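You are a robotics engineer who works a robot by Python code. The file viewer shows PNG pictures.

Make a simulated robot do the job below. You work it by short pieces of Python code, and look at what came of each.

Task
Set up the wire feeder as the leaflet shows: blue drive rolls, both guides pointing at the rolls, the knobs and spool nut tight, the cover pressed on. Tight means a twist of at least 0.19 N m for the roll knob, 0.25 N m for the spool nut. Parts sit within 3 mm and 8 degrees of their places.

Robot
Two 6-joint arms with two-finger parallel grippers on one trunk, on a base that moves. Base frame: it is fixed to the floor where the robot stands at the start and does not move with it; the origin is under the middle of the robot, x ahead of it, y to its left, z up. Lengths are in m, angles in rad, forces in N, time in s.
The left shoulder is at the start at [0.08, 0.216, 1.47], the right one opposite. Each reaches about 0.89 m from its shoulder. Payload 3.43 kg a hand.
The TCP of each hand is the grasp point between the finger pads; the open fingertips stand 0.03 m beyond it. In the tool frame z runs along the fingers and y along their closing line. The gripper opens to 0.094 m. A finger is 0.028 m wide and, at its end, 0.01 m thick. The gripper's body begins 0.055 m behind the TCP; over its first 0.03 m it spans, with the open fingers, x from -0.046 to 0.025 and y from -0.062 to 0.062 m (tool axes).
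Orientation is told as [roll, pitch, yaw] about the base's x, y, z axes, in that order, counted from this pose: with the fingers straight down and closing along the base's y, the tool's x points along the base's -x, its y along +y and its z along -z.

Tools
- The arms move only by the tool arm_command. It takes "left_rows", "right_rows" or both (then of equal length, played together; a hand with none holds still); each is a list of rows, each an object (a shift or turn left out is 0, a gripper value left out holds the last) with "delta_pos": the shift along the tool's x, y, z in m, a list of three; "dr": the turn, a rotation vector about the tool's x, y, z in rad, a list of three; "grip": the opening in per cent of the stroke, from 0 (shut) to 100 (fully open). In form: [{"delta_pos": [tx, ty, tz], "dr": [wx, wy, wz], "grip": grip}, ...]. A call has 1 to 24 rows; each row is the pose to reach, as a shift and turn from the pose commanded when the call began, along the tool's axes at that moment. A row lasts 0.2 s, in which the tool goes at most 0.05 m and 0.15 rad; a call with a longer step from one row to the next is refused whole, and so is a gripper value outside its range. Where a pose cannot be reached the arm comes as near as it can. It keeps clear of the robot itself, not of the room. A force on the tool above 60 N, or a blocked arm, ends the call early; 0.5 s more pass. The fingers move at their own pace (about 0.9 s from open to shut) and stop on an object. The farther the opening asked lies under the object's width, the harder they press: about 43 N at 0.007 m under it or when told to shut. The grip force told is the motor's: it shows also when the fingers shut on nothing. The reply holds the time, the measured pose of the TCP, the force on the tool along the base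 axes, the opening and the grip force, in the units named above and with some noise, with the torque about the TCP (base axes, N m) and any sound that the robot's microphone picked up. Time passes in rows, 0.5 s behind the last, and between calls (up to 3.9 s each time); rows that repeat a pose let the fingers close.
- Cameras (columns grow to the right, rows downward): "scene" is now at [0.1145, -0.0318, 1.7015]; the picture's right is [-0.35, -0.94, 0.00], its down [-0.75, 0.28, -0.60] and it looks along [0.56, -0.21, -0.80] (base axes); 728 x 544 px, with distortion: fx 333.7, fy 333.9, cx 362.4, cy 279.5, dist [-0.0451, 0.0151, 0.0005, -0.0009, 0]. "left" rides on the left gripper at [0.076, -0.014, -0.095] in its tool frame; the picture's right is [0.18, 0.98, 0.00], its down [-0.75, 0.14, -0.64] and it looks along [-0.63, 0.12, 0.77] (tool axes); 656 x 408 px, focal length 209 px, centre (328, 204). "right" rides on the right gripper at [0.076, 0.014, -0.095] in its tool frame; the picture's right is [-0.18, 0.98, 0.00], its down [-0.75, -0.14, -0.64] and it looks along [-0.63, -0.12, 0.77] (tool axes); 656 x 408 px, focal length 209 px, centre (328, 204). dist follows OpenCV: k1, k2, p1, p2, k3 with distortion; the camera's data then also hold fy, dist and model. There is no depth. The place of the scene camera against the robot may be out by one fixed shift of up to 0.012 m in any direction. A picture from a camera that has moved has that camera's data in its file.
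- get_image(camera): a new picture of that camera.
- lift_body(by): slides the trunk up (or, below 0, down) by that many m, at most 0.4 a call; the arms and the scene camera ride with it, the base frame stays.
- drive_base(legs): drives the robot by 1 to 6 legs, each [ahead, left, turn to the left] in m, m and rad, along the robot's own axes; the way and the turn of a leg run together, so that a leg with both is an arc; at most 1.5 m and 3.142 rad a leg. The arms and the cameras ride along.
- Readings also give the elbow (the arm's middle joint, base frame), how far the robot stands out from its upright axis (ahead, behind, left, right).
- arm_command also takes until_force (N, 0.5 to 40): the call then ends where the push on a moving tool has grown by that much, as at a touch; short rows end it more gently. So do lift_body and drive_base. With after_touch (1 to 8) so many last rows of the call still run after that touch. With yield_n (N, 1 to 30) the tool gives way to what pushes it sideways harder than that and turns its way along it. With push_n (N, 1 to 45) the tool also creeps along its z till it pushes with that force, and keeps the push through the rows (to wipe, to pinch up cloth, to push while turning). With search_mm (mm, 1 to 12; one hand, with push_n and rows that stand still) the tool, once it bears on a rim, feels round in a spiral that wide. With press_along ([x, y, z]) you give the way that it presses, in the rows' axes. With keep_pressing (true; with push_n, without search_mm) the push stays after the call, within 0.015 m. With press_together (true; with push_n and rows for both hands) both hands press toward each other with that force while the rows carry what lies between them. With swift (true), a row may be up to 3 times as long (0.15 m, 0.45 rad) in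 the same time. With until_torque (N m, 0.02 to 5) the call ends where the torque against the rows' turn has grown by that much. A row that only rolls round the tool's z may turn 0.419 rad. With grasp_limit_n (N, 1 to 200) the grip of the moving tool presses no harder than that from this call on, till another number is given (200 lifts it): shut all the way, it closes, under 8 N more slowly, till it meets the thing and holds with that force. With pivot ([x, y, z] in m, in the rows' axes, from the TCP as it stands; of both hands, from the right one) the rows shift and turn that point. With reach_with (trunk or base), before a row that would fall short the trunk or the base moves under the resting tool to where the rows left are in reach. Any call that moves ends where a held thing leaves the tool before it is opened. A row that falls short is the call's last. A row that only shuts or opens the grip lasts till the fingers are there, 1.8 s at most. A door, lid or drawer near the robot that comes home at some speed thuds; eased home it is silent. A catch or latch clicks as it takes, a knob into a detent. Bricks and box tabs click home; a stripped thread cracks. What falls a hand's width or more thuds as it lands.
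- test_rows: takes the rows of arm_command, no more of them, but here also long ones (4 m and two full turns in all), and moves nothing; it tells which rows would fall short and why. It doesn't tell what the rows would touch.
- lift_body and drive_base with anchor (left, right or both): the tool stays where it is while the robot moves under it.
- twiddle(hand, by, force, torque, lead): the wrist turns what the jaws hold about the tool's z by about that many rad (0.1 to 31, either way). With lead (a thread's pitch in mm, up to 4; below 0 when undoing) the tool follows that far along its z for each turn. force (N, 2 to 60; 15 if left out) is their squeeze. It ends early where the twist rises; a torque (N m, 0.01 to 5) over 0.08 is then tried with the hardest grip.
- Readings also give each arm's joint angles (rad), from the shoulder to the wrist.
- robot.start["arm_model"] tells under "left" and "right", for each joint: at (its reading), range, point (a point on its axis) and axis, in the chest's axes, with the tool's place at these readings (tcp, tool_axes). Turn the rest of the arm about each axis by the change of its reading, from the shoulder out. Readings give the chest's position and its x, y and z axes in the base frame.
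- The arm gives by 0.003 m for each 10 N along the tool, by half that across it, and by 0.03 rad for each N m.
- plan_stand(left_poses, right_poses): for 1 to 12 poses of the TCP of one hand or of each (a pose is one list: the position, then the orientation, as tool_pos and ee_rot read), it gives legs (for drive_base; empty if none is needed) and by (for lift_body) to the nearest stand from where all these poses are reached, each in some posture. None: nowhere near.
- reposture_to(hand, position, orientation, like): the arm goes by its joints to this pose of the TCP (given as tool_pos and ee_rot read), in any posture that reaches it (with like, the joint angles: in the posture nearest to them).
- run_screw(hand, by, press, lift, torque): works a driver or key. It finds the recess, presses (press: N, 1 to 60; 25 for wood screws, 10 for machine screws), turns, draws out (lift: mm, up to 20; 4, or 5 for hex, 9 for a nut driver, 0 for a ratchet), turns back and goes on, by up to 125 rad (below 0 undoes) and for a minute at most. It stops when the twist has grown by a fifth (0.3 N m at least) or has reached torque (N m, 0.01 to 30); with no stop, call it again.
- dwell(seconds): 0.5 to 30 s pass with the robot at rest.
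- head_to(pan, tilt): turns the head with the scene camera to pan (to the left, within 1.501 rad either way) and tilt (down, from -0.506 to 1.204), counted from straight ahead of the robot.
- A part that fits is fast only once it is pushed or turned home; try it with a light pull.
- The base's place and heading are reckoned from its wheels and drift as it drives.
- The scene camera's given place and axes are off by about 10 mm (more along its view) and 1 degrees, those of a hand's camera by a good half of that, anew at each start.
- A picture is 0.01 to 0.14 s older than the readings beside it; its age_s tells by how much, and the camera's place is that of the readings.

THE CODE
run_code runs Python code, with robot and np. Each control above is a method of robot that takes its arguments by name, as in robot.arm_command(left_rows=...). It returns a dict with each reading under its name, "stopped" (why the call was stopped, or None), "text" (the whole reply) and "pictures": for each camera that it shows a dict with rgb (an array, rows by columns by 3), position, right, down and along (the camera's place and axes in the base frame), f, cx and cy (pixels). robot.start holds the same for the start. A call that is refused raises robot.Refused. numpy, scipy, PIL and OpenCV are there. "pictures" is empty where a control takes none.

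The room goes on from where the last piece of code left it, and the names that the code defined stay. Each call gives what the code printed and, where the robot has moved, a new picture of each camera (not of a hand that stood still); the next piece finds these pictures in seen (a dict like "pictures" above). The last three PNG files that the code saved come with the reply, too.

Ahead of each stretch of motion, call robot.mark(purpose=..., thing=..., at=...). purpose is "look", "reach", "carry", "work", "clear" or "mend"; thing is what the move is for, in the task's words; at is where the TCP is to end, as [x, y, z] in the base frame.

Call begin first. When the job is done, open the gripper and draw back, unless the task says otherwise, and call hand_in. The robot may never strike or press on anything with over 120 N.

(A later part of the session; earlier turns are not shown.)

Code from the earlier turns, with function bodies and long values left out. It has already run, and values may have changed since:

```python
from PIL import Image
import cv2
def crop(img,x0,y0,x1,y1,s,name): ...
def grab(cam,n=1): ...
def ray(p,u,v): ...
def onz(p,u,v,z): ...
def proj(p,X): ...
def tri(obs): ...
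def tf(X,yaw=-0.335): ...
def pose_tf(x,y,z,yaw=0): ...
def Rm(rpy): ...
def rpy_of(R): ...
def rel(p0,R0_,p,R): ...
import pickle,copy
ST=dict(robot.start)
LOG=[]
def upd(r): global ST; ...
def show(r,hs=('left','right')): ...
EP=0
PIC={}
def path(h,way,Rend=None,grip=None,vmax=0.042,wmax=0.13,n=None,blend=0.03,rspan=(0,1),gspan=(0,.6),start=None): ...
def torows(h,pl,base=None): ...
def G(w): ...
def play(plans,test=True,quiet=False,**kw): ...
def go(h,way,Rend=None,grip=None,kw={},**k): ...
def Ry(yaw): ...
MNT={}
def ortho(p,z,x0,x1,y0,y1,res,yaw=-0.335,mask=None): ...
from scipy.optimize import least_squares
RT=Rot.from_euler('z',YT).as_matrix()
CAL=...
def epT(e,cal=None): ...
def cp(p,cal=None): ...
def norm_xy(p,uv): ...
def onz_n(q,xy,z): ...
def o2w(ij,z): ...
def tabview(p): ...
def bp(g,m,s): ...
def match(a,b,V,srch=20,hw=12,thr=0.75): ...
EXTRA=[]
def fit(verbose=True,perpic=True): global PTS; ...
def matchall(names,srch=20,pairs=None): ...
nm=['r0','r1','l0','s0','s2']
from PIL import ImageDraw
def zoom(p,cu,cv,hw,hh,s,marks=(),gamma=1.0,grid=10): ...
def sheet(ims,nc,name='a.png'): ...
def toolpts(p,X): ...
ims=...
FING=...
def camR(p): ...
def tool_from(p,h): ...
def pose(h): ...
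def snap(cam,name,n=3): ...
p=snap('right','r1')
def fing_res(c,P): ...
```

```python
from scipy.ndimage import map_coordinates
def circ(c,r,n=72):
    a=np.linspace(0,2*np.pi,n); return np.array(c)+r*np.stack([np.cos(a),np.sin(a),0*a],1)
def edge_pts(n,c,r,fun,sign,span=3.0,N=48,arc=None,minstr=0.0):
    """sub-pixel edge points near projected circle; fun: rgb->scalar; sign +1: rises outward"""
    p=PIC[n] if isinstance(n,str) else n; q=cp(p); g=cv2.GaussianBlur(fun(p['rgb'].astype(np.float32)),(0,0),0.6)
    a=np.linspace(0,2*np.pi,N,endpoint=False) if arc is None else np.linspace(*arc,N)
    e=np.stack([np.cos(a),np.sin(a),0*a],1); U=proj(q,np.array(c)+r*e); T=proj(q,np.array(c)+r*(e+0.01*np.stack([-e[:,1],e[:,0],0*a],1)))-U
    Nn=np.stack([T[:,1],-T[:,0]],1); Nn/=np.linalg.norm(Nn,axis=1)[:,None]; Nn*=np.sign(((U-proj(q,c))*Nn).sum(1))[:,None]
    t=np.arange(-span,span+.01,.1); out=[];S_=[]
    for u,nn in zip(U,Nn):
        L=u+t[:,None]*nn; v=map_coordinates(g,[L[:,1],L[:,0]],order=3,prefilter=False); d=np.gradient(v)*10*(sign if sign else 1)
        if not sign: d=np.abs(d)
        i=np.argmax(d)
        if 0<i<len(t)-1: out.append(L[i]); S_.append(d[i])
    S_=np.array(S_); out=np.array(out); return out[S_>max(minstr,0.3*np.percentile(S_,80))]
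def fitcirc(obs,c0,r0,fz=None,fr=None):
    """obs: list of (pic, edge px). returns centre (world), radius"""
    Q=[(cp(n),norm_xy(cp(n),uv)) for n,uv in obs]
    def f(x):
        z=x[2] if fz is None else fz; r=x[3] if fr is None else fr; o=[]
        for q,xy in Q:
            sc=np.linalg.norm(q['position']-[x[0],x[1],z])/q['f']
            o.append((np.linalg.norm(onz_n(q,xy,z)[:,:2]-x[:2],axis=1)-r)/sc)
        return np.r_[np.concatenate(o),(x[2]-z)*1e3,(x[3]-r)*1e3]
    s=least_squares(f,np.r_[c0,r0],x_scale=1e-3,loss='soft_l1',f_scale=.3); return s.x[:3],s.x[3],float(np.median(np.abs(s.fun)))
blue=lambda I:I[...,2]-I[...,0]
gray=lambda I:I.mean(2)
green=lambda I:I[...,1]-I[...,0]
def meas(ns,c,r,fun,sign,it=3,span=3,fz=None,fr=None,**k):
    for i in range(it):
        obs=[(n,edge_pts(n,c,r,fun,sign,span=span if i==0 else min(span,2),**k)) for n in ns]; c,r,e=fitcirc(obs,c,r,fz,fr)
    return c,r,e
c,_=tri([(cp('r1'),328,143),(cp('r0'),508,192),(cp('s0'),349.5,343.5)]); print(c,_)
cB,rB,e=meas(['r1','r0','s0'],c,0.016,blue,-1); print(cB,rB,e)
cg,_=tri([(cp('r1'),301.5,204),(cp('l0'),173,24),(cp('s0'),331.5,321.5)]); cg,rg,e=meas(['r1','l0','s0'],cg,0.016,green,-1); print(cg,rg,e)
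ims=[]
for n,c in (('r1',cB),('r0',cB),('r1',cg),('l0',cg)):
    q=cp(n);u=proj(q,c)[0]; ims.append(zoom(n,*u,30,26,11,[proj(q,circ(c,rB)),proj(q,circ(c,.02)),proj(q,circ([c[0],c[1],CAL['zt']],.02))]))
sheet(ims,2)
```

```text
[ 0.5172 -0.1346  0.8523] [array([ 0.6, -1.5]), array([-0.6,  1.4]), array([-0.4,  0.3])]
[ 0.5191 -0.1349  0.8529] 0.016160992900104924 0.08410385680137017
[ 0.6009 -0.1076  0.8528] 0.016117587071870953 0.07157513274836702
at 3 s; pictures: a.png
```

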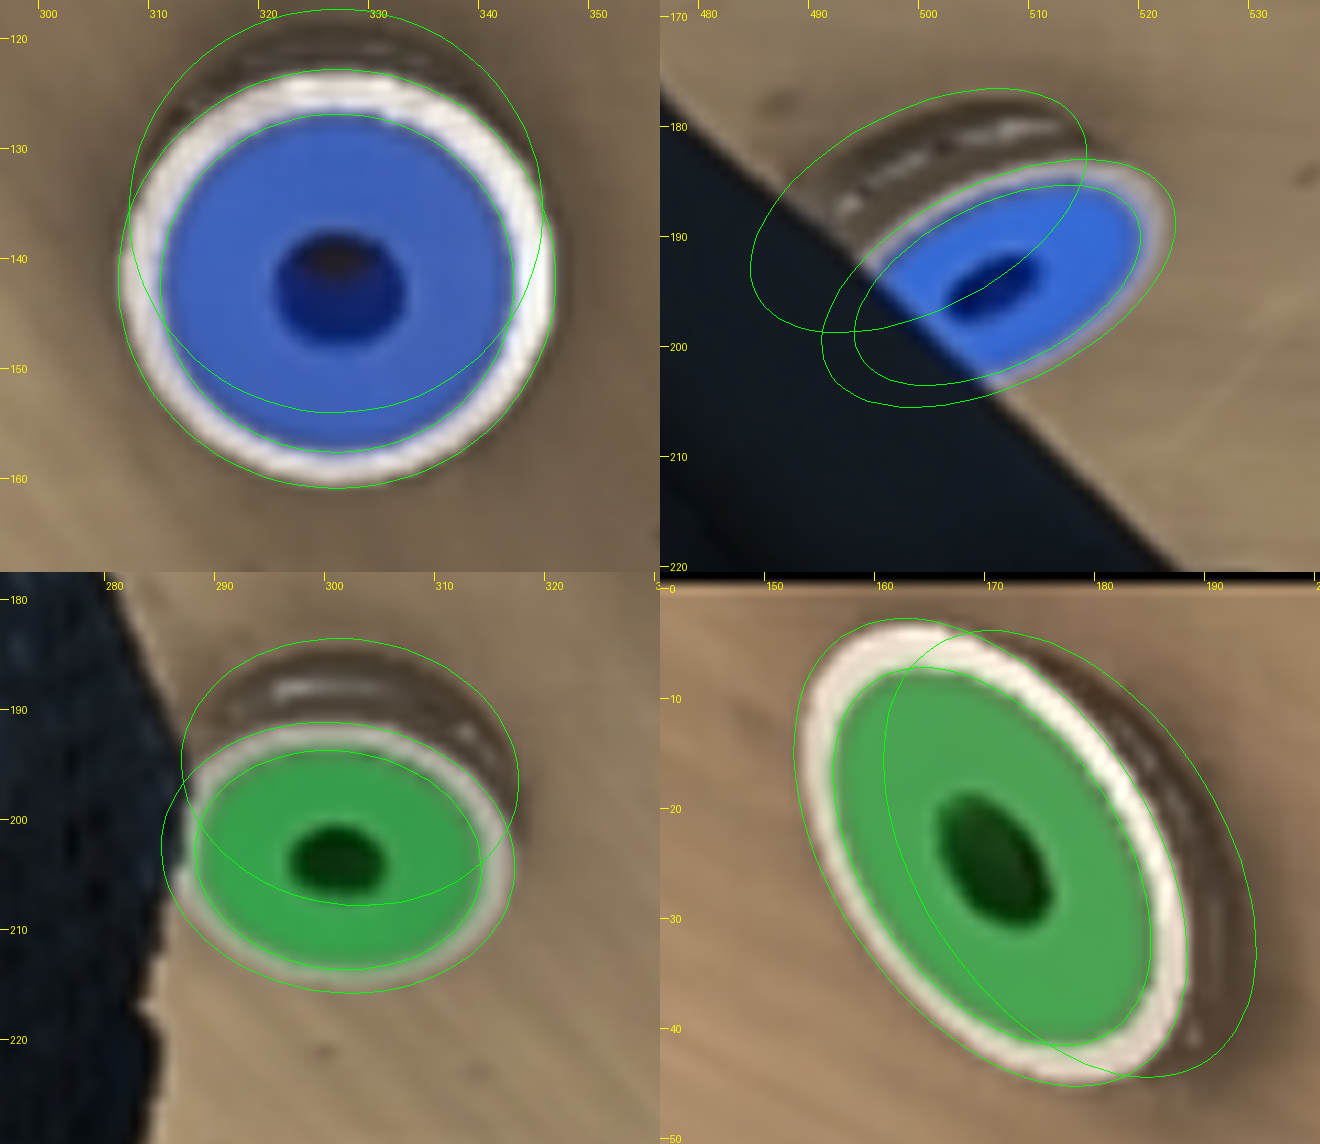

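```python
robot.mark(purpose='reach',thing='blue drive roll',at=[cB[0],cB[1],0.870])
go('right',[[cB[0],cB[1],0.925],[cB[0],cB[1],0.888]],Ry(0.9),G(0.06),vmax=0.03)
p=snap('right','r2'); print(p['tp'],rpy_of(p['tR']))
V=matchall(['r2','r1','r0','l0'],5,[('r2','r1'),('r2','r0'),('r2','l0')]); fit()
cB,rB,e=meas(['r2','r1','r0'],cB,0.016,blue,-1); print(cB,rB,e)
q=cp('r2');u=proj(q,cB)[0]
zoom('r2',*u,100,70,6,[proj(q,circ(cB,rB)),proj(q,circ(cB,.02)),proj(q,circ([cB[0],cB[1],CAL['zt']],.02))]+[proj(q,toolpts('r2',[[a,b*p['w']/2,.03]])) for a in (-.0135,.0135) for b in (-1,1)]).save('a.png')
```

```text
t 4.7 stopped: None
  right pos [0.5185, -0.1348, 0.8867] rot [-0.007, 0.001, 0.9] F [-0.3, -0.4, -0.2] T [0.0, -0.04, -0.03] w 0.06 grip 0.0 q [-0.185, 0.257, 0.0, 1.316, -0.005, -1.569, -0.714]
  base [-0.0011, -0.001, -0.001] chest [0.0002, 0.0009, 1.4696]
  > right joints allow a turn about the tool's z of: [3.665, -2.269]
[ 0.5198 -0.1347  0.8876] [-0.0072  0.0023  0.9018]
('r0', 'r1') (31, 0.33)
('r0', 'l0') (33, 0.59)
('r0', 's0') (27, 0.3)
('r0', 's2') (32, 0.22)
('r1', 'l0') (18, 0.16)
('r1', 's0') (32, 0.69)
('r1', 's2') (25, 0.49)
('l0', 's0') (30, 0.31)
('l0', 's2') (29, 0.32)
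('s0', 's2') (32, 0.38)
('r2', 'r1') (11, 0.11)
('r2', 'r0') (4, 0.68)
('r2', 'l0') (6, 0.12)
zt 0.8374 +- 0.0004
right [-0.0044  0.0002  0.0093  0.0039 -0.0004  0.0078] +- [0.0002 0.0002 0.0004 0.0008 0.001  0.0009]
left [-0.0002 -0.      0.0068 -0.0082 -0.0037 -0.0047] +- [0.0002 0.0003 0.0004 0.0014 0.0012 0.0012]
scene [-0.0075 -0.0083  0.0195 -0.0053 -0.0002 -0.0267] +- [0.0036 0.0023 0.0034 0.0013 0.0012 0.0011]
sshift [ 0.0012  0.0069 -0.0029] ep {0: array([0., 0., 0.])}
[ 0.5192 -0.1348  0.8534] 0.01631676003436062 0.130226150228607
at 5 s; pictures: scene, right, a.png
```

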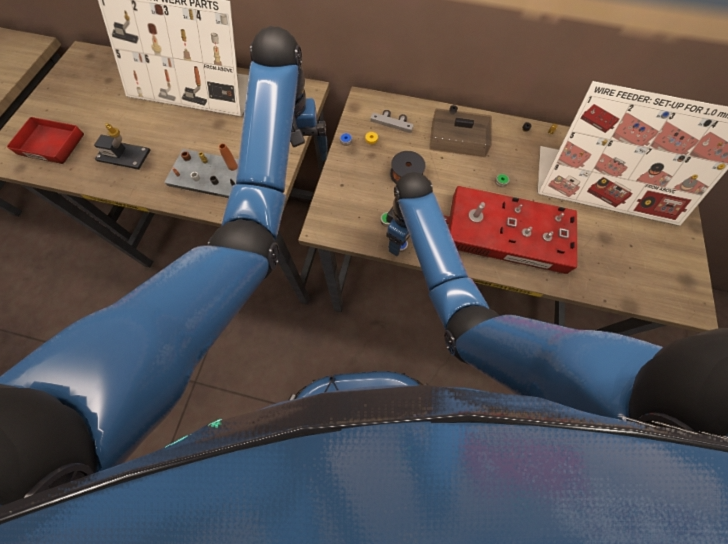

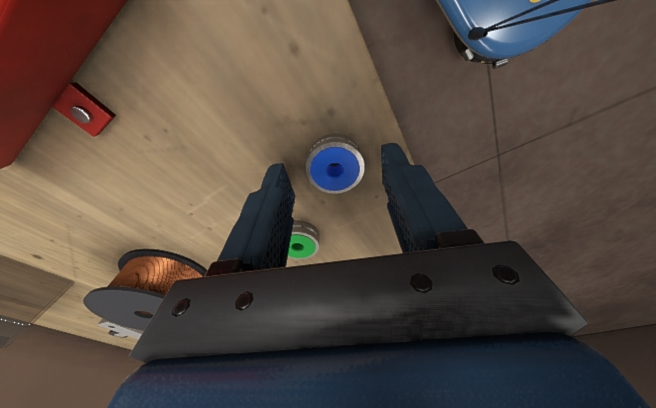

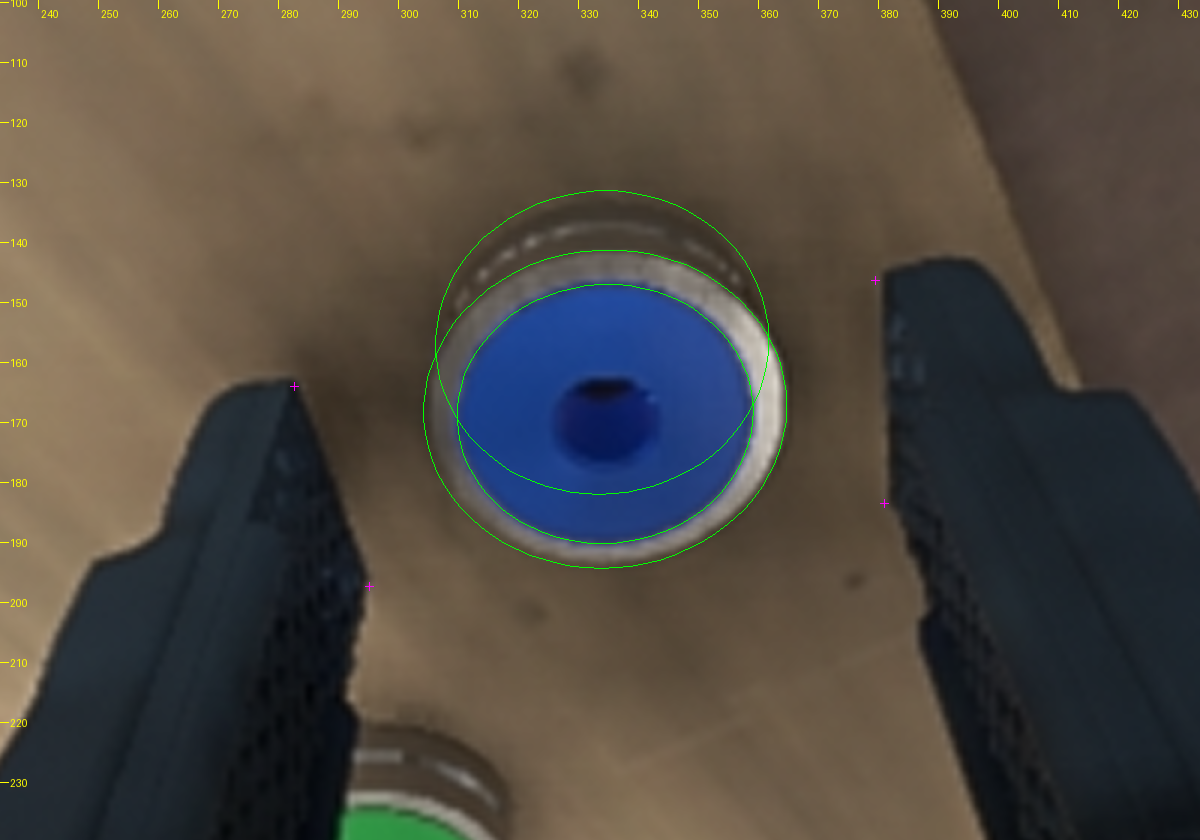

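```python
m1p,m1R=PIC['r1']['tp'],PIC['r1']['tR']; c1p,c1R=np.array([0.505,-0.142,0.965]),Ry(.9)
CMD={'right':(c1p+c1R@m1R.T@(np.array([0.5191,-0.1349,0.888])-m1p),c1R@m1R.T@Ry(.9)),'left':pose('left')}
print(CMD['right'][0],rpy_of(CMD['right'][1]))
def sync(h): CMD[h]=pose(h)
def play(plans,test=True,quiet=False,**kw):
    n=len(next(iter(plans.values()))); k=int(np.ceil(n/24)); m=int(np.ceil(n/k))
    for i in range(0,n,m):
        args={h+'_rows':torows(h,pl[i:i+m],CMD[h]) for h,pl in plans.items()}
        if test and 'reach_with' not in kw:
            t=robot.test_rows(**args)
            if 'every row is in reach' not in t['text']:
                print('NOT MOVED:',t['text']); return None
        r=upd(robot.arm_command(**args,**kw))
        for h,pl in plans.items():
            CMD[h]=pl[i:i+m][-1][:2]
            if r['stopped'] or 'push_n' in kw or 'yield_n' in kw or np.linalg.norm(np.array(r[h+'_tool_pos'])-CMD[h][0])>0.006: sync(h); print('(resynced %s)'%h)
        if r['stopped']: break
    if not quiet: show(r,tuple(plans))
    return r
def P_(h,way,Rend=None,grip=None,**k): return path(h,way,Rend,grip,start=k.pop('start',CMD[h]),**k)
def go(h,way,Rend=None,grip=None,kw={},**k): return play({h:P_(h,way,Rend,grip,**k)},**kw)
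def gripto(h,g,**kw): return play({h:[(CMD[h][0],CMD[h][1],g)]},test=False,**kw)
r=go('right',[[cB[0],cB[1],0.8705]],Ry(.9),kw=dict(until_force=5),vmax=0.008)
if not r['stopped']:
    robot.mark(purpose='reach',thing='blue drive roll',at=[cB[0],cB[1],0.870])
    gripto('right',0,grasp_limit_n=30)
p=snap('right','r3'); print(p['tp'],rpy_of(p['tR']))
```

```text
[ 0.519  -0.1346  0.887 ] [-0.0047  0.0008  0.8992]
t 6.0 stopped: None
  right pos [0.5194, -0.136, 0.8715] rot [-0.002, -0.006, 0.898] F [0.4, 0.7, 0.5] T [0.03, 0.03, -0.01] w 0.06 grip 0.0 q [-0.18, 0.265, 0.0, 1.257, 0.002, -1.517, -0.721]
  base [-0.0011, -0.001, -0.001] chest [0.0004, 0.0011, 1.4696]
  > right joints allow a turn about the tool's z of: [3.665, -2.269]
t 7.9 stopped: None
  right pos [0.5195, -0.135, 0.872] rot [0.002, -0.003, 0.9] F [0.4, -0.9, 0.1] T [0.02, -0.02, 0.01] w 0.038 grip 25.6 q [-0.18, 0.267, 0.0, 1.251, 0.003, -1.517, -0.721]
  base [-0.0011, -0.001, -0.001] chest [0.0004, 0.0011, 1.4696]
  > right joints allow a turn about the tool's z of: [3.665, -2.269]
[ 0.5208 -0.1346  0.8718] [ 0.0021 -0.0041  0.9016]
at 8 s; pictures: scene, right
```

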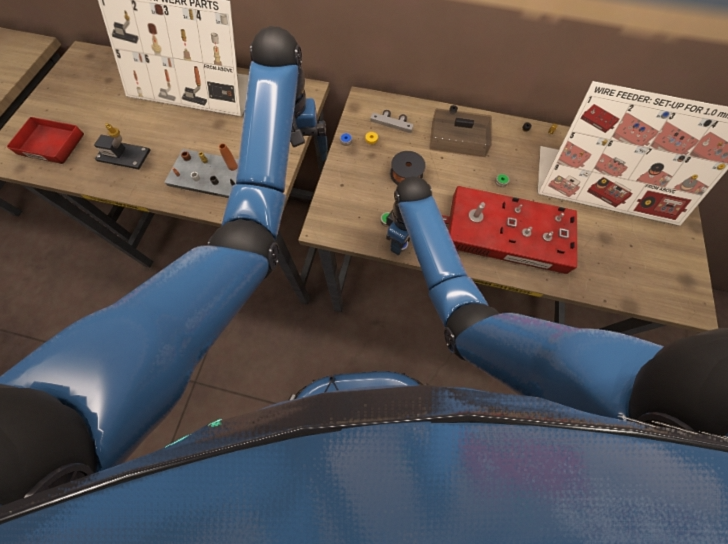

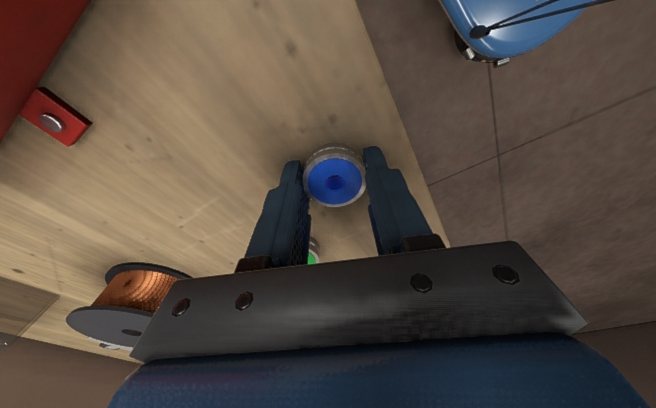

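```python
def intool(n,X):
    p=PIC[n]; R,t=epT(p['ep']); return ((np.atleast_2d(X)-t)@R-p['tp'])@p['tR']
c,r_,e=meas(['r3'],cB,0.0163,blue,-1,fz=cB[2]); print(c,r_,e,intool('r3',c))
held=intool('r3',c)[0]
snap('scene','s3',6)
print('spindle base',tri([(cp('s2'),476.3,215.6),(cp('r0'),366,257)]))
ims=[zoom('s3',530,222,50,30,13,grid=5),zoom('r0',290,245,50,30,13,grid=5)]
sheet(ims,1)
```

```text
[ 0.521  -0.1343  0.8534] 0.016556409405672518 0.09907749752016443 [[-0.0003  0.      0.0184]]
spindle base (array([ 0.5676, -0.3427,  0.8941]), [array([ 0.2, -0.2]), array([ 0.3, -0.3])])
at 8 s; pictures: a.png
```

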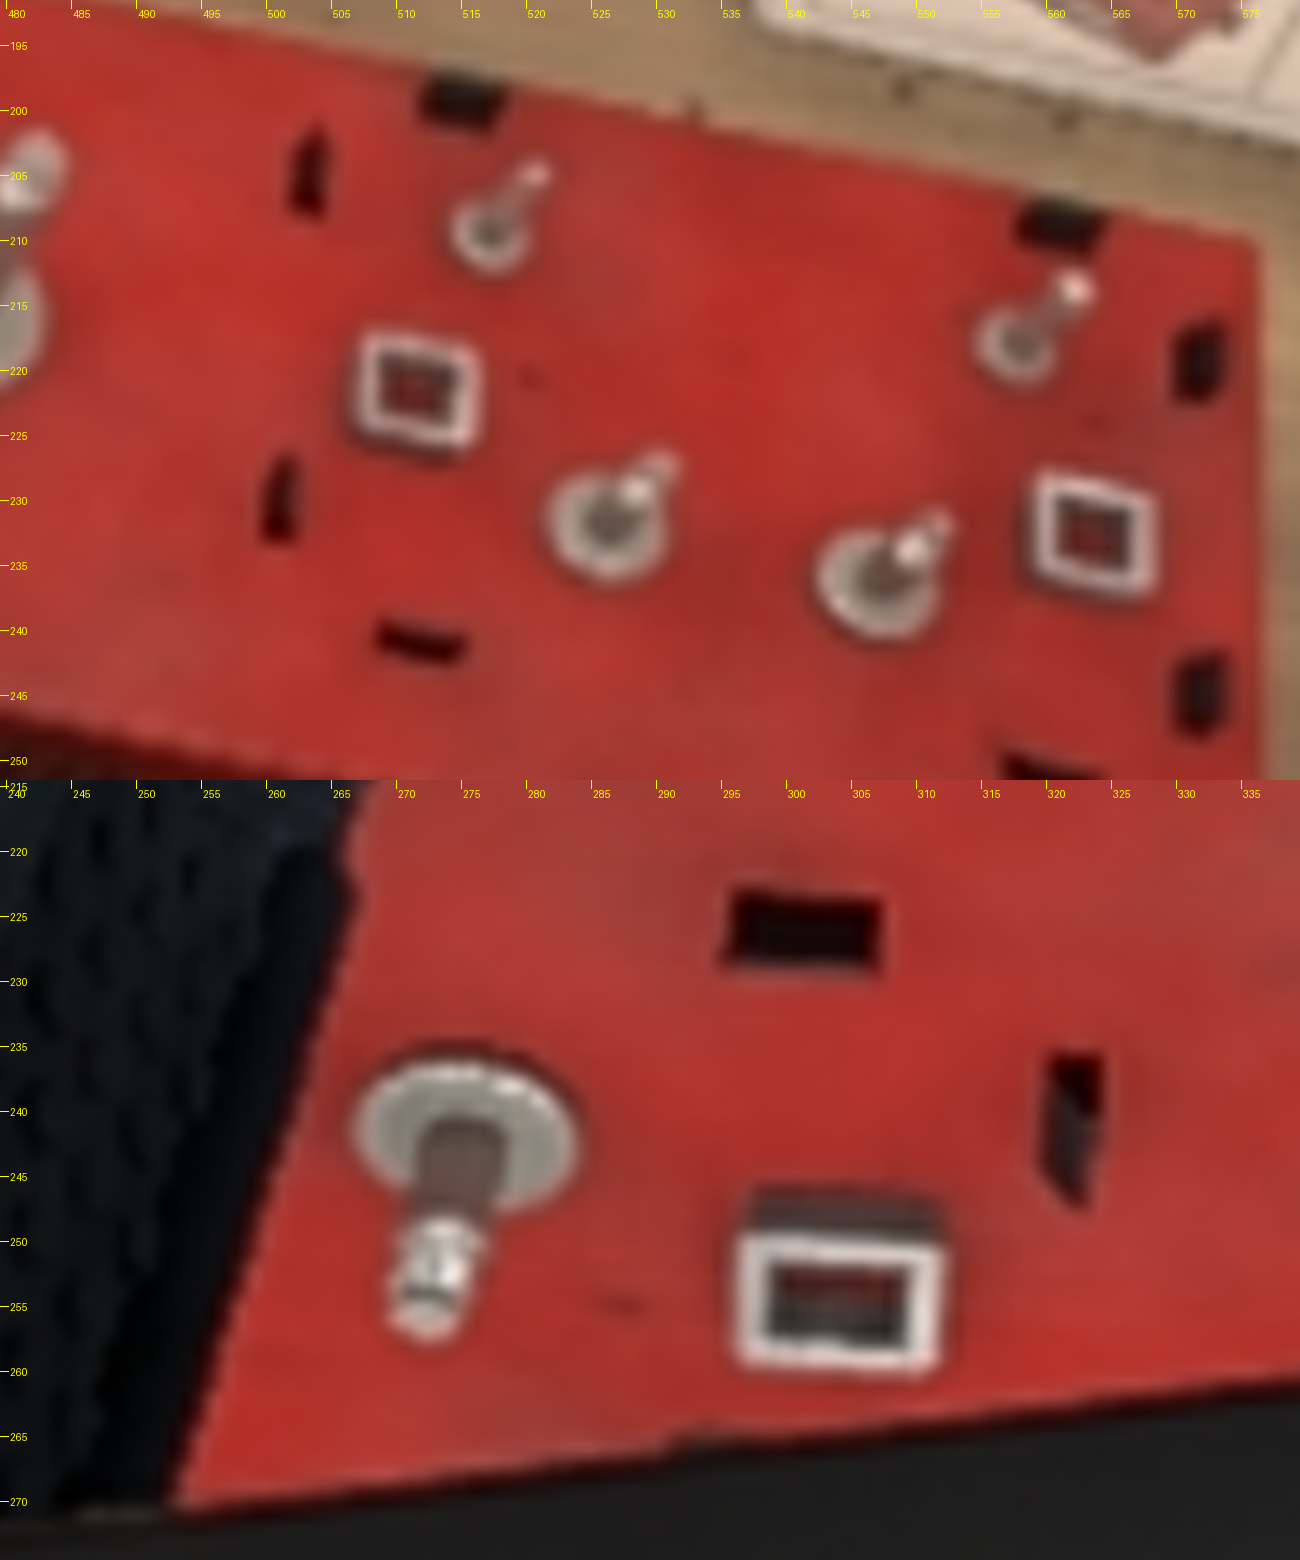

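```python
s3,r0=cp('s3'),cp('r0')
F={}
for k,a,b in (('discL',(526.2,231.7),(275.3,242.2)),('topL',(530.3,227.2),(272.3,256)),('sockL',(511.5,221.6),(304,254.8))):
    X,e=tri([(s3,*a),(r0,*b)]); F[k]=X; print(k,X,X@RT,e)
z=F['discL'][2]
for k,a,zz in (('discR',(547.1,236.2),z),('postL',(517.2,209.3),z),('postR',(557.8,218),z),('sockR',(563.6,232.5),F['sockL'][2]),('spin',(476.3,215.6),z)):
    F[k]=onz(s3,*a,zz); print(k,F[k],F[k]@RT)
for zz in (.94,.95,.96,.97): print('spindle top',onz(s3,482.8,203.6,zz))
print(np.linalg.norm(F['discR']-F['discL']),np.arctan2(*( F['sockL']-F['sockR'])[[1,0]])-np.pi/2)
```

```text
discL [ 0.5129 -0.4695  0.8896] [ 0.6387 -0.2748  0.8896] [array([ 0.1, -0. ]), array([ 0.1, -0.1])]
topL [ 0.5127 -0.4689  0.9139] [ 0.6384 -0.2743  0.9139] [array([ 0.1, -0. ]), array([ 0.1, -0.1])]
sockL [ 0.5431 -0.434   0.8948] [ 0.6556 -0.2314  0.8948] [array([ 0.1, -0.1]), array([ 0.2, -0.2])]
discR [ 0.4959 -0.523   0.8896] [ 0.6403 -0.3309  0.8896]
postL [ 0.5832 -0.462   0.8896] [ 0.7027 -0.2446  0.8896]
postR [ 0.5493 -0.569   0.8896] [ 0.7058 -0.3568  0.8896]
sockR [ 0.5015 -0.5679  0.8948] [ 0.6603 -0.3715  0.8948]
spin [ 0.5702 -0.3439  0.8896] [ 0.6515 -0.1373  0.8896]
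spindle top [ 0.5747 -0.3452  0.94  ]
spindle top [ 0.5683 -0.3403  0.95  ]
spindle top [ 0.5619 -0.3355  0.96  ]
spindle top [ 0.5555 -0.3306  0.97  ]
0.05611564781431442 -0.3009946299974542
at 8 s; pictures: none, as the robot has not moved
```

```python
YF=-0.301; ex=np.array([np.cos(YF),np.sin(YF),0]); ey=np.array([-np.sin(YF),np.cos(YF),0]); ez=np.array([0,0,1.])
def at(X,z): return np.array([X[0],X[1],z])
robot.mark(purpose='carry',thing='blue drive roll',at=list(at(F['discR'],0.924)))
h=at(F['discR'],0.968)+0.035*ey
go('right',[at(cB,0.97),[0.50,-0.34,0.985],h],Ry(YF+np.pi/2),blend=0.05,rspan=(.15,1))
p=snap('right','r4'); snap('scene','s4'); print(p['tp'],rpy_of(p['tR']))
q=cp('r4')
zoom('r4',328,130,328,130,2,[proj(q,v) for v in F.values()],grid=50).save('a.png')
```

```text
(resynced right)
t 10.0 stopped: stopped in row 9 (right hand): the held thing left the tool; the commanded pose is now the measured one
  right pos [0.508, -0.2742, 0.9804] rot [-0.004, -0.005, 1.063] F [0.5, -0.5, -0.2] T [-0.04, 0.01, 0.0] w 0.0196 grip 0.0 q [0.141, 0.225, 0.0, 1.656, 0.003, -1.876, -1.203]
  base [-0.0011, -0.001, -0.001] chest [-0.0001, 0.0011, 1.4696]
  > right joints allow a turn about the tool's z of: [4.189, -1.745]
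[ 0.5089 -0.2757  0.98  ] [-0.0031 -0.0019  1.0651]
at 10 s; pictures: scene, right, a.png
```

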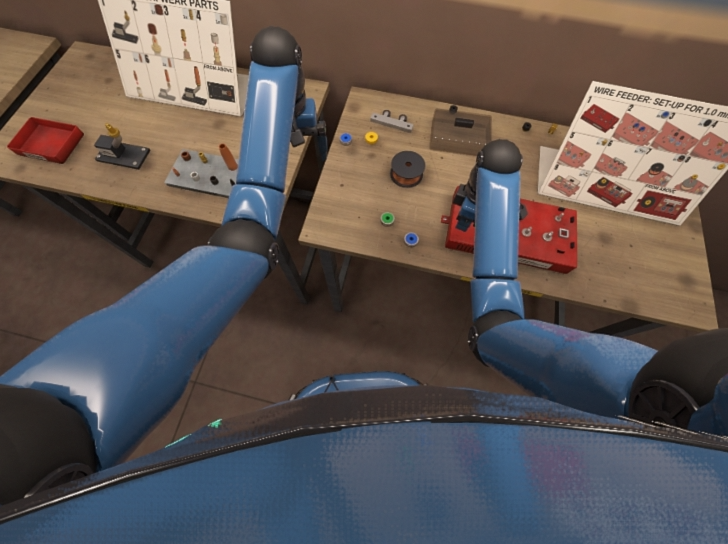

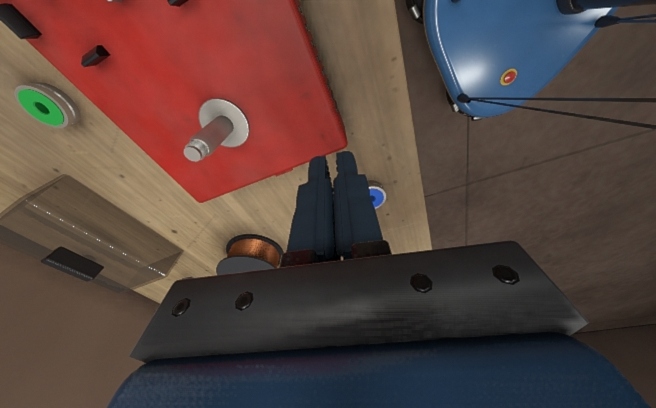

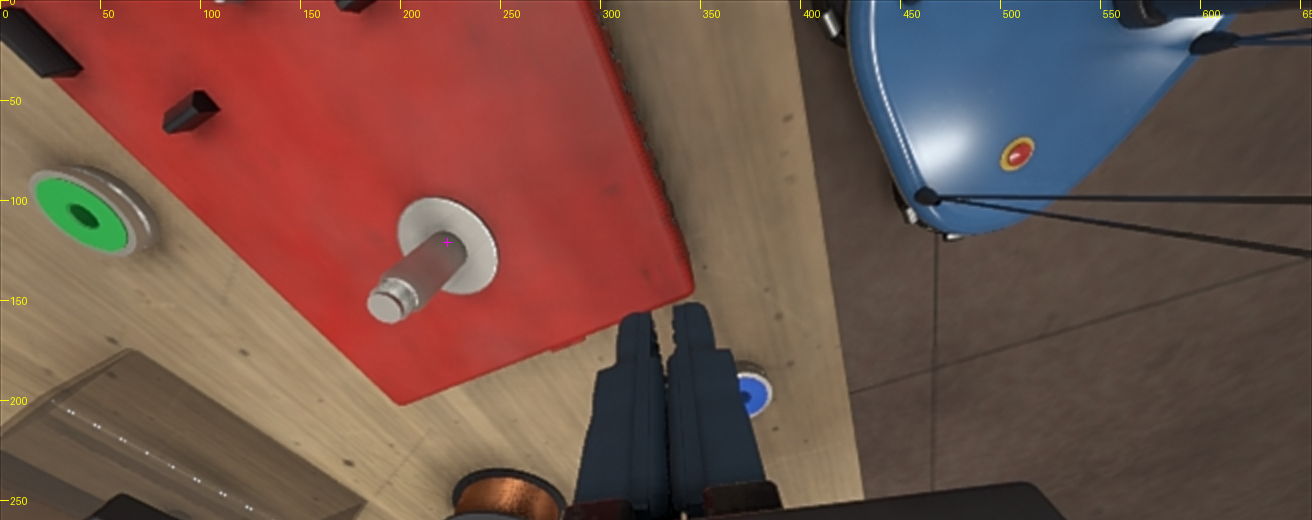

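```python
r=upd(robot.dwell(seconds=0.5)); show(r,('right',))
p=snap('right','r4',6)
sheet([zoom('r4',335,205,60,65,6,gamma=.45),zoom('r3',335,205,60,65,6,gamma=.45)],2)
V=matchall(['r4','r3','r2','r1','r0','l0','s3'],5,[('r4','r1'),('r4','r0'),('r4','l0'),('r4','s3'),('r3','r1'),('r3','r2'),('r4','r3'),('r4','r2')])
CAL_f=copy.deepcopy(CAL)
EXTRA[:]=[]; fit()
```

```text
t 10.8 stopped: None
  right pos [0.5063, -0.2745, 0.9811] rot [-0.003, -0.004, 1.065] F [-0.6, -0.1, -1.1] T [0.01, 0.0, -0.01] w 0.0001 grip 14.3 q [0.141, 0.225, 0.0, 1.655, 0.003, -1.874, -1.204]
  base [-0.0011, -0.001, -0.001] chest [0.0011, 0.0002, 1.4702]
('r0', 'r1') (31, 0.35)
('r0', 'l0') (33, 0.6)
('r0', 's0') (27, 0.29)
('r0', 's2') (32, 0.21)
('r1', 'l0') (18, 0.16)
('r1', 's0') (32, 0.65)
('r1', 's2') (25, 0.47)
('l0', 's0') (30, 0.31)
('l0', 's2') (29, 0.34)
('s0', 's2') (32, 0.39)
('r2', 'r1') (11, 0.07)
('r2', 'r0') (4, 0.73)
('r2', 'l0') (6, 0.09)
('r4', 'r1') (18, 0.1)
('r4', 'r0') (15, 0.35)
('r4', 'l0') (8, 0.2)
('r4', 's3') (14, 0.37)
('r3', 'r1') (42, 0.13)
('r3', 'r2') (47, 0.09)
('r4', 'r3') (11, 0.1)
('r4', 'r2') (13, 0.1)
zt 0.8450 +- 0.0027
right [-0.0018  0.0041  0.0038  0.0039  0.0006  0.0079] +- [0.0005 0.0018 0.0021 0.0007 0.0012 0.0015]
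left [ 0.0006  0.0026  0.0014 -0.0075 -0.0039 -0.0047] +- [0.0008 0.0018 0.0021 0.0013 0.0016 0.0018]
scene [-0.0086 -0.0088  0.0178 -0.0062 -0.0005 -0.0269] +- [0.0037 0.0023 0.0035 0.0011 0.0013 0.0017]
sshift [ 0.0018  0.0061 -0.0009] ep {0: array([0., 0., 0.])}
at 11 s; pictures: scene, right, a.png
```

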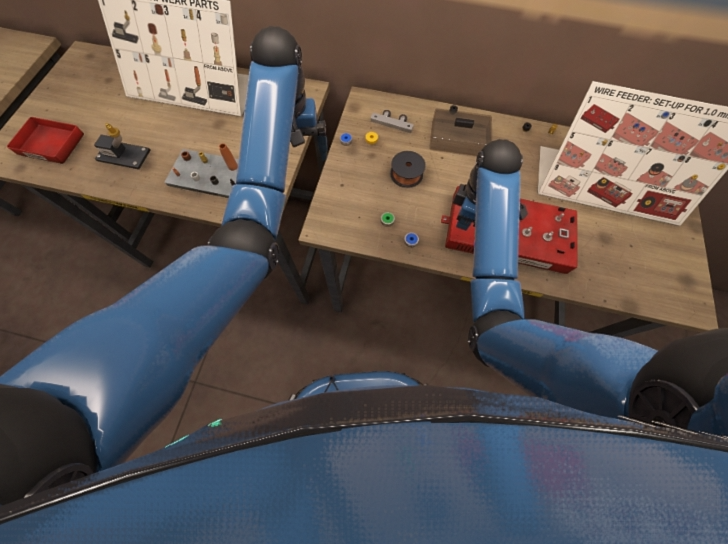

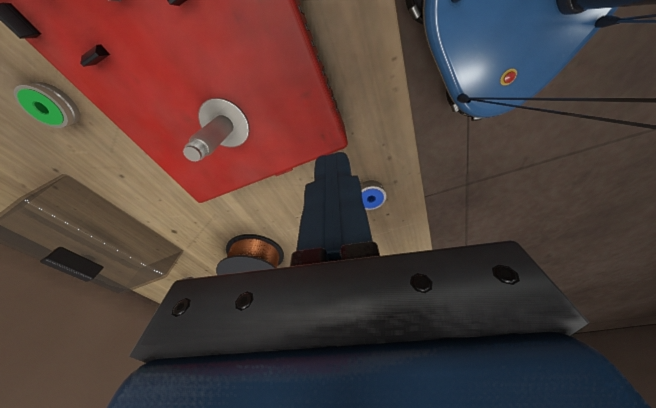

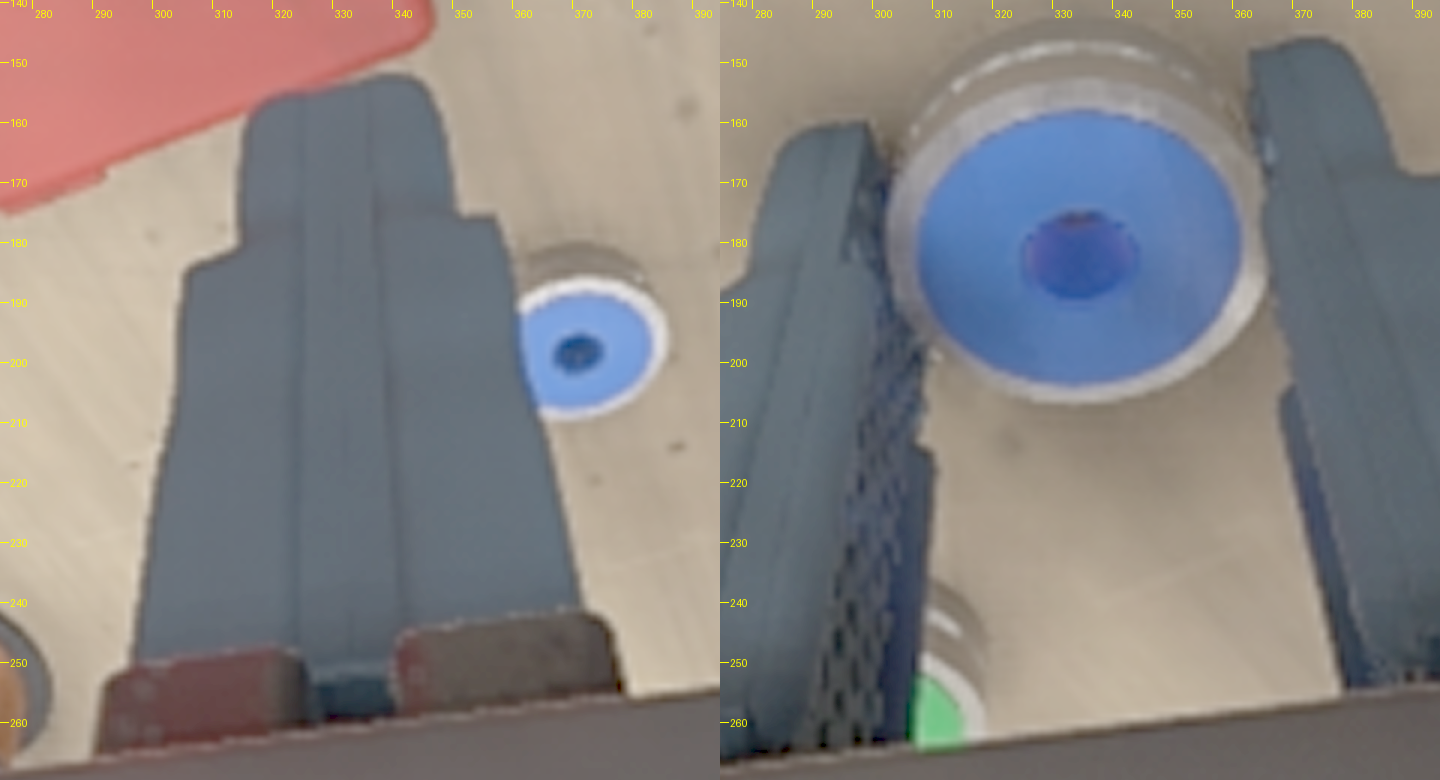

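```python
EXTRA[:]=[fing_res]; fit(False)
c,_=tri([(cp('r4'),371,198.5),(cp('s4'),411,239)]); print(c,_)
c,r_,e=meas(['r4','s4'],c,0.0163,blue,-1,fz=CAL['zt']+0.016,fr=0.0163); print(c,r_,e)
cB=c
robot.mark(purpose='mend',thing='blue drive roll',at=list(at(cB,0.868)))
sync('right')
go('right',[at(cB,0.955)+[0,-0.015,0],at(cB,0.92),at(cB,0.888)],Ry(1.0),G(0.062),gspan=(0,1))
p=snap('right','r5'); print(p['tp'],rpy_of(p['tR']))
c,r_,e=meas(['r5'],cB,0.0163,blue,-1,fr=0.0163,fz=CAL['zt']+0.016); print(c,r_,e,intool('r5',c))
cB=c
```

```text
zt 0.8376 +- 0.0004
right [-0.0044  0.0002  0.0093  0.0037  0.0002  0.0075] +- [0.0002 0.0002 0.0003 0.0006 0.0008 0.0008]
left [-0.0002 -0.      0.0068 -0.0081 -0.0035 -0.0049] +- [0.0002 0.0003 0.0004 0.0013 0.0012 0.0012]
scene [-0.0074 -0.0082  0.0196 -0.0056 -0.0005 -0.0271] +- [0.0036 0.0023 0.0033 0.0011 0.0011 0.001 ]
sshift [ 0.0016  0.0067 -0.0029] ep {0: array([0., 0., 0.])}
[ 0.531  -0.1655  0.8525] [array([ 0.4, -0.5]), array([-0.1, -0.3])]
[ 0.5318 -0.1659  0.8536] 0.0163 0.10588010038820356
t 12.5 stopped: None
  right pos [0.5314, -0.166, 0.8886] rot [0.005, 0.002, 0.997] F [0.3, 0.3, -0.2] T [-0.03, 0.05, 0.01] w 0.062 grip 0.1 q [-0.11, 0.283, 0.0, 1.286, 0.002, -1.571, -0.887]
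  base [-0.0011, -0.001, -0.001] chest [0.0011, -0.0001, 1.4702]
  > right joints allow a turn about the tool's z of: [3.84, -2.094]
[ 0.5312 -0.1652  0.8902] [0.0043 0.     0.9996]
[ 0.5313 -0.165   0.8536] 0.0163 0.3370384416688693 [[-0.0002 -0.0001  0.0366]]
at 12 s; pictures: scene, right
```

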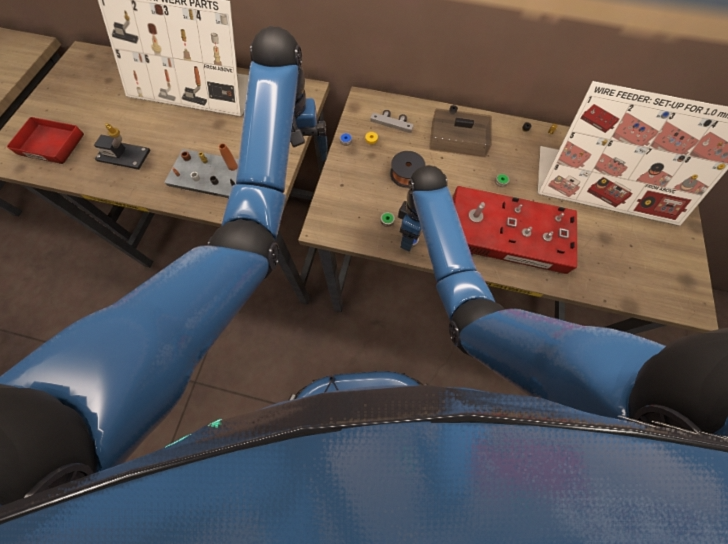

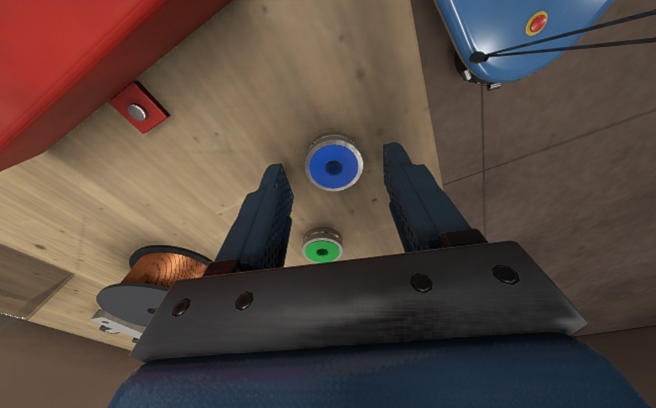

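```python
c0=CMD['right'][0]
pl=[(at(c0,z),Ry(1.0),None) for z in list(np.arange(0.883,0.872,-0.005))+list(np.arange(0.870,0.8575,-0.002))]
r=play({'right':pl},until_force=3)
p=snap('right','r6'); print(p['tp'],rpy_of(p['tR']))
c,r_,e=meas(['r6'],cB,0.0163,blue,-1,fz=CAL['zt']+0.016); print(c,r_,e,intool('r6',c))
```

```text
(resynced right)
t 14.3 stopped: stopped in row 7 (right hand): the force on the tool changed by as much as was asked; the commanded pose now lies on the row's line, as far along as the tool got
  right pos [0.5312, -0.166, 0.869] rot [0.003, 0.002, 0.997] F [-0.3, 0.1, 0.4] T [-0.03, -0.03, -0.02] w 0.062 grip 0.1 q [-0.112, 0.29, 0.0, 1.216, 0.002, -1.506, -0.887]
  base [-0.0011, -0.001, -0.001] chest [0.0011, 0.0, 1.4702]
  > right joints allow a turn about the tool's z of: [3.84, -2.094]
[ 0.5322 -0.1656  0.8691] [0.0016 0.0015 0.9986]
[ 0.5317 -0.1667  0.8536] 0.016274082000513213 0.09729908312264615 [[ 0.0011 -0.0002  0.0155]]
at 14 s; pictures: scene, right
```

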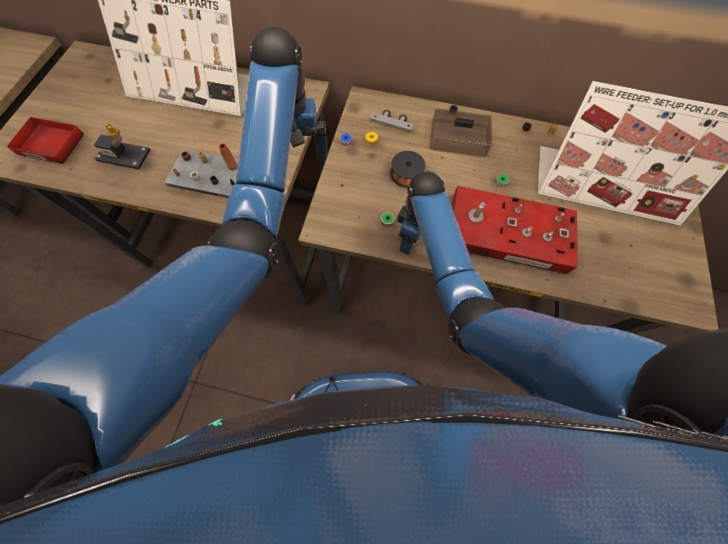

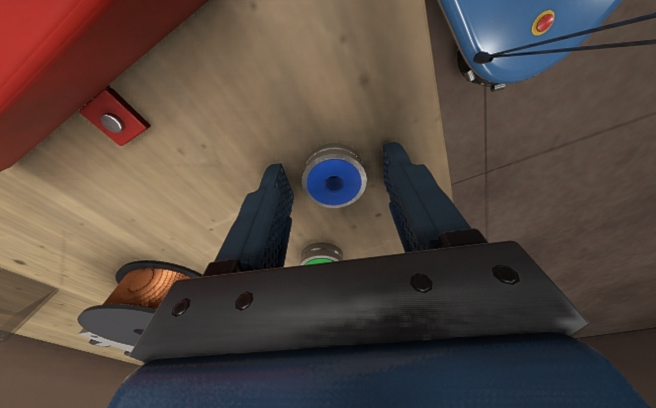

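```python
CMD['right']=(CMD['right'][0],CMD['right'][1])
gripto('right',0,grasp_limit_n=200)
p=snap('right','r7')
c,r_,e=meas(['r7'],cB,0.0163,blue,-1,fz=CAL['zt']+0.016); print(c,r_,e,intool('r7',c)); held=intool('r7',c)[0]
robot.mark(purpose='carry',thing='blue drive roll',at=list(at(F['discR'],0.924)))
r=go('right',[at(CMD['right'][0],0.895)],Ry(1.0),grip=0,gspan=(0,1),vmax=0.012)
p=snap('right','r8')
c=toolpts('r8',held)[0]
c,r_,e=meas(['r8'],c,0.0163,blue,-1,fr=r_); print(c,r_,e,intool('r8',c))
sheet([zoom('r7',335,185,60,55,6,gamma=.5),zoom('r8',335,185,60,55,6,gamma=.5)],2)
```

```text
t 15.3 stopped: None
  right pos [0.5314, -0.1657, 0.8705] rot [-0.002, -0.001, 0.996] F [-0.6, -0.3, 0.7] T [-0.03, -0.04, -0.02] w 0.0376 grip 42.9 q [-0.11, 0.288, 0.0, 1.222, 0.0, -1.506, -0.887]
  base [-0.0011, -0.001, -0.001] chest [0.0011, -0.0001, 1.4702]
  > right joints allow a turn about the tool's z of: [3.84, -2.094]
[ 0.5321 -0.166   0.8536] 0.016617139417346324 0.09584939718046029 [[-0.0009  0.      0.0181]]
t 16.5 stopped: None
  right pos [0.5301, -0.1652, 0.8963] rot [0.0, -0.001, 0.996] F [0.5, -0.5, -1.2] T [-0.04, 0.01, -0.02] w 0.0376 grip 42.8 q [-0.112, 0.278, 0.0, 1.318, 0.0, -1.595, -0.887]
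  base [-0.0011, -0.001, -0.001] chest [0.0013, 0.0, 1.4702]
  > right joints allow a turn about the tool's z of: [3.84, -2.094]
[ 0.5331 -0.1664  0.8791] 0.016617139417346324 0.1099008372823367 [[-0.0008  0.      0.018 ]]
at 16 s; pictures: scene, right, a.png
```

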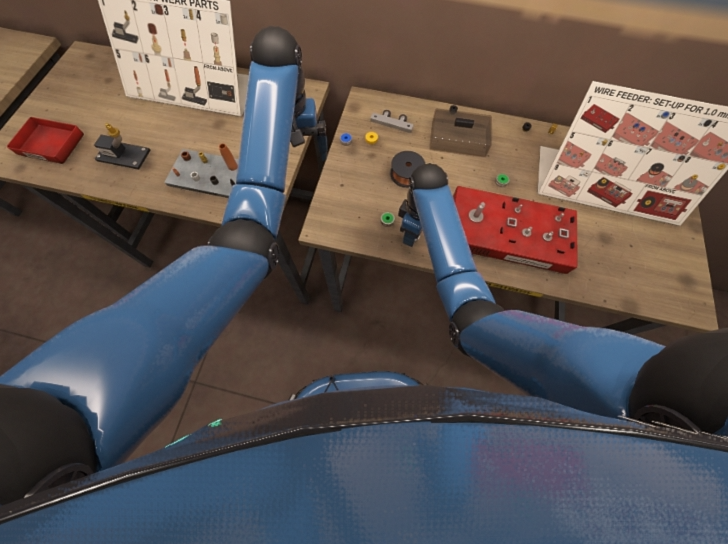

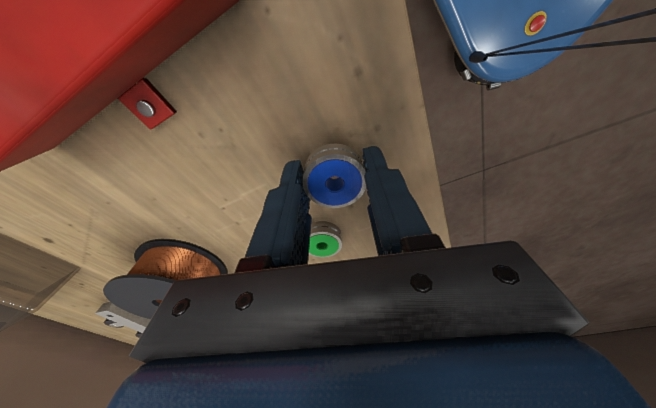

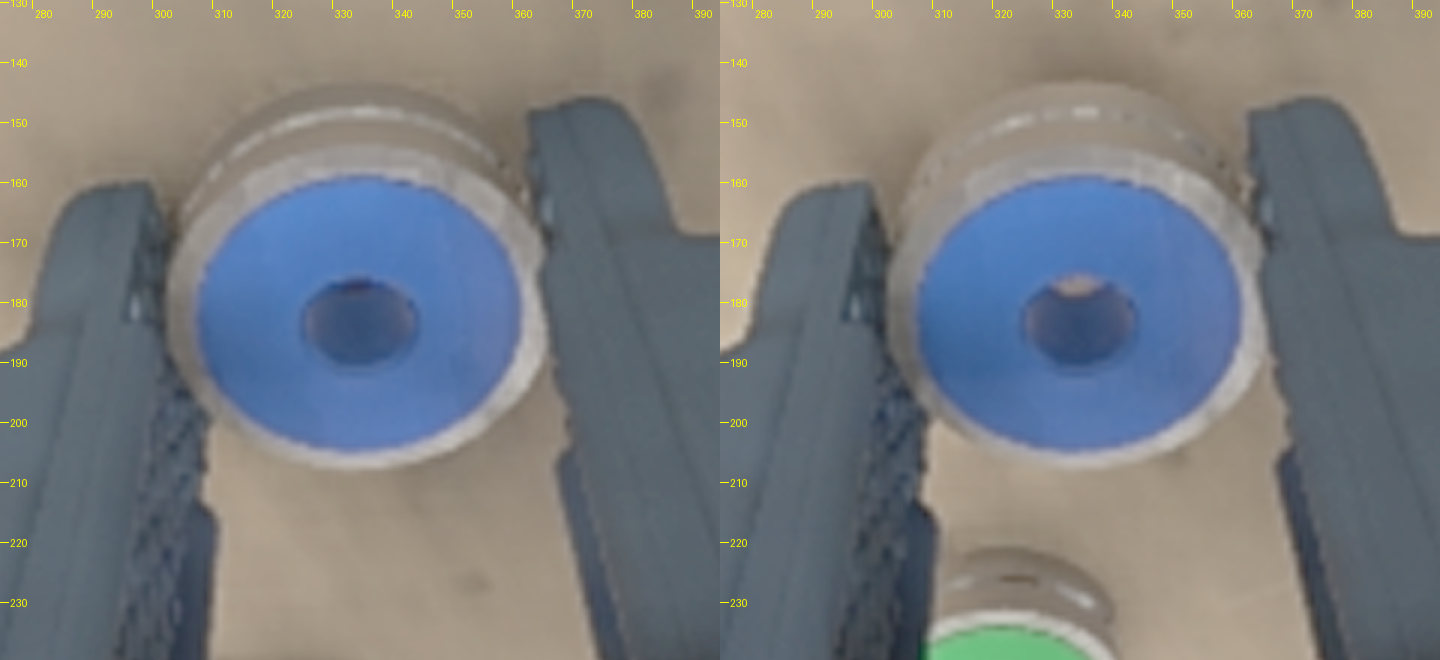

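```python
c,r_,e=meas(['r8'],c,0.0163,blue,-1,fr=0.0163); print(c,r_,e,intool('r8',c))
h=at(F['discR'],0.962)+0.035*ey
go('right',[[0.529,-0.172,0.95],[0.50,-0.33,0.965],h],Ry(YF+np.pi/2),grip=0,gspan=(0,1),blend=0.06,vmax=0.03)
p=snap('right','r9'); snap('scene','s5'); print(p['tp'],rpy_of(p['tR']))
q=cp('r9')
zoom('r9',328,130,328,130,2,[proj(q,v) for v in F.values()],grid=50).save('a.png')
```

```text
[ 0.5323 -0.1675  0.8811] 0.0163 0.10943027277885217 [[0.0006 0.0002 0.016 ]]
t 19.9 stopped: None
  right pos [0.5022, -0.4904, 0.9623] rot [-0.003, -0.006, 1.266] F [0.2, 0.6, -0.4] T [0.04, 0.0, 0.01] w 0.0376 grip 42.5 q [0.579, 0.428, 0.0, 1.299, 0.005, -1.723, -1.845]
  base [-0.0011, -0.001, -0.001] chest [0.001, -0.0001, 1.4702]
  > right joints allow a turn about the tool's z of: [4.712, -1.047]
[ 0.5038 -0.4905  0.9625] [-0.0034 -0.0037  1.2668]
at 20 s; pictures: scene, right, a.png
```

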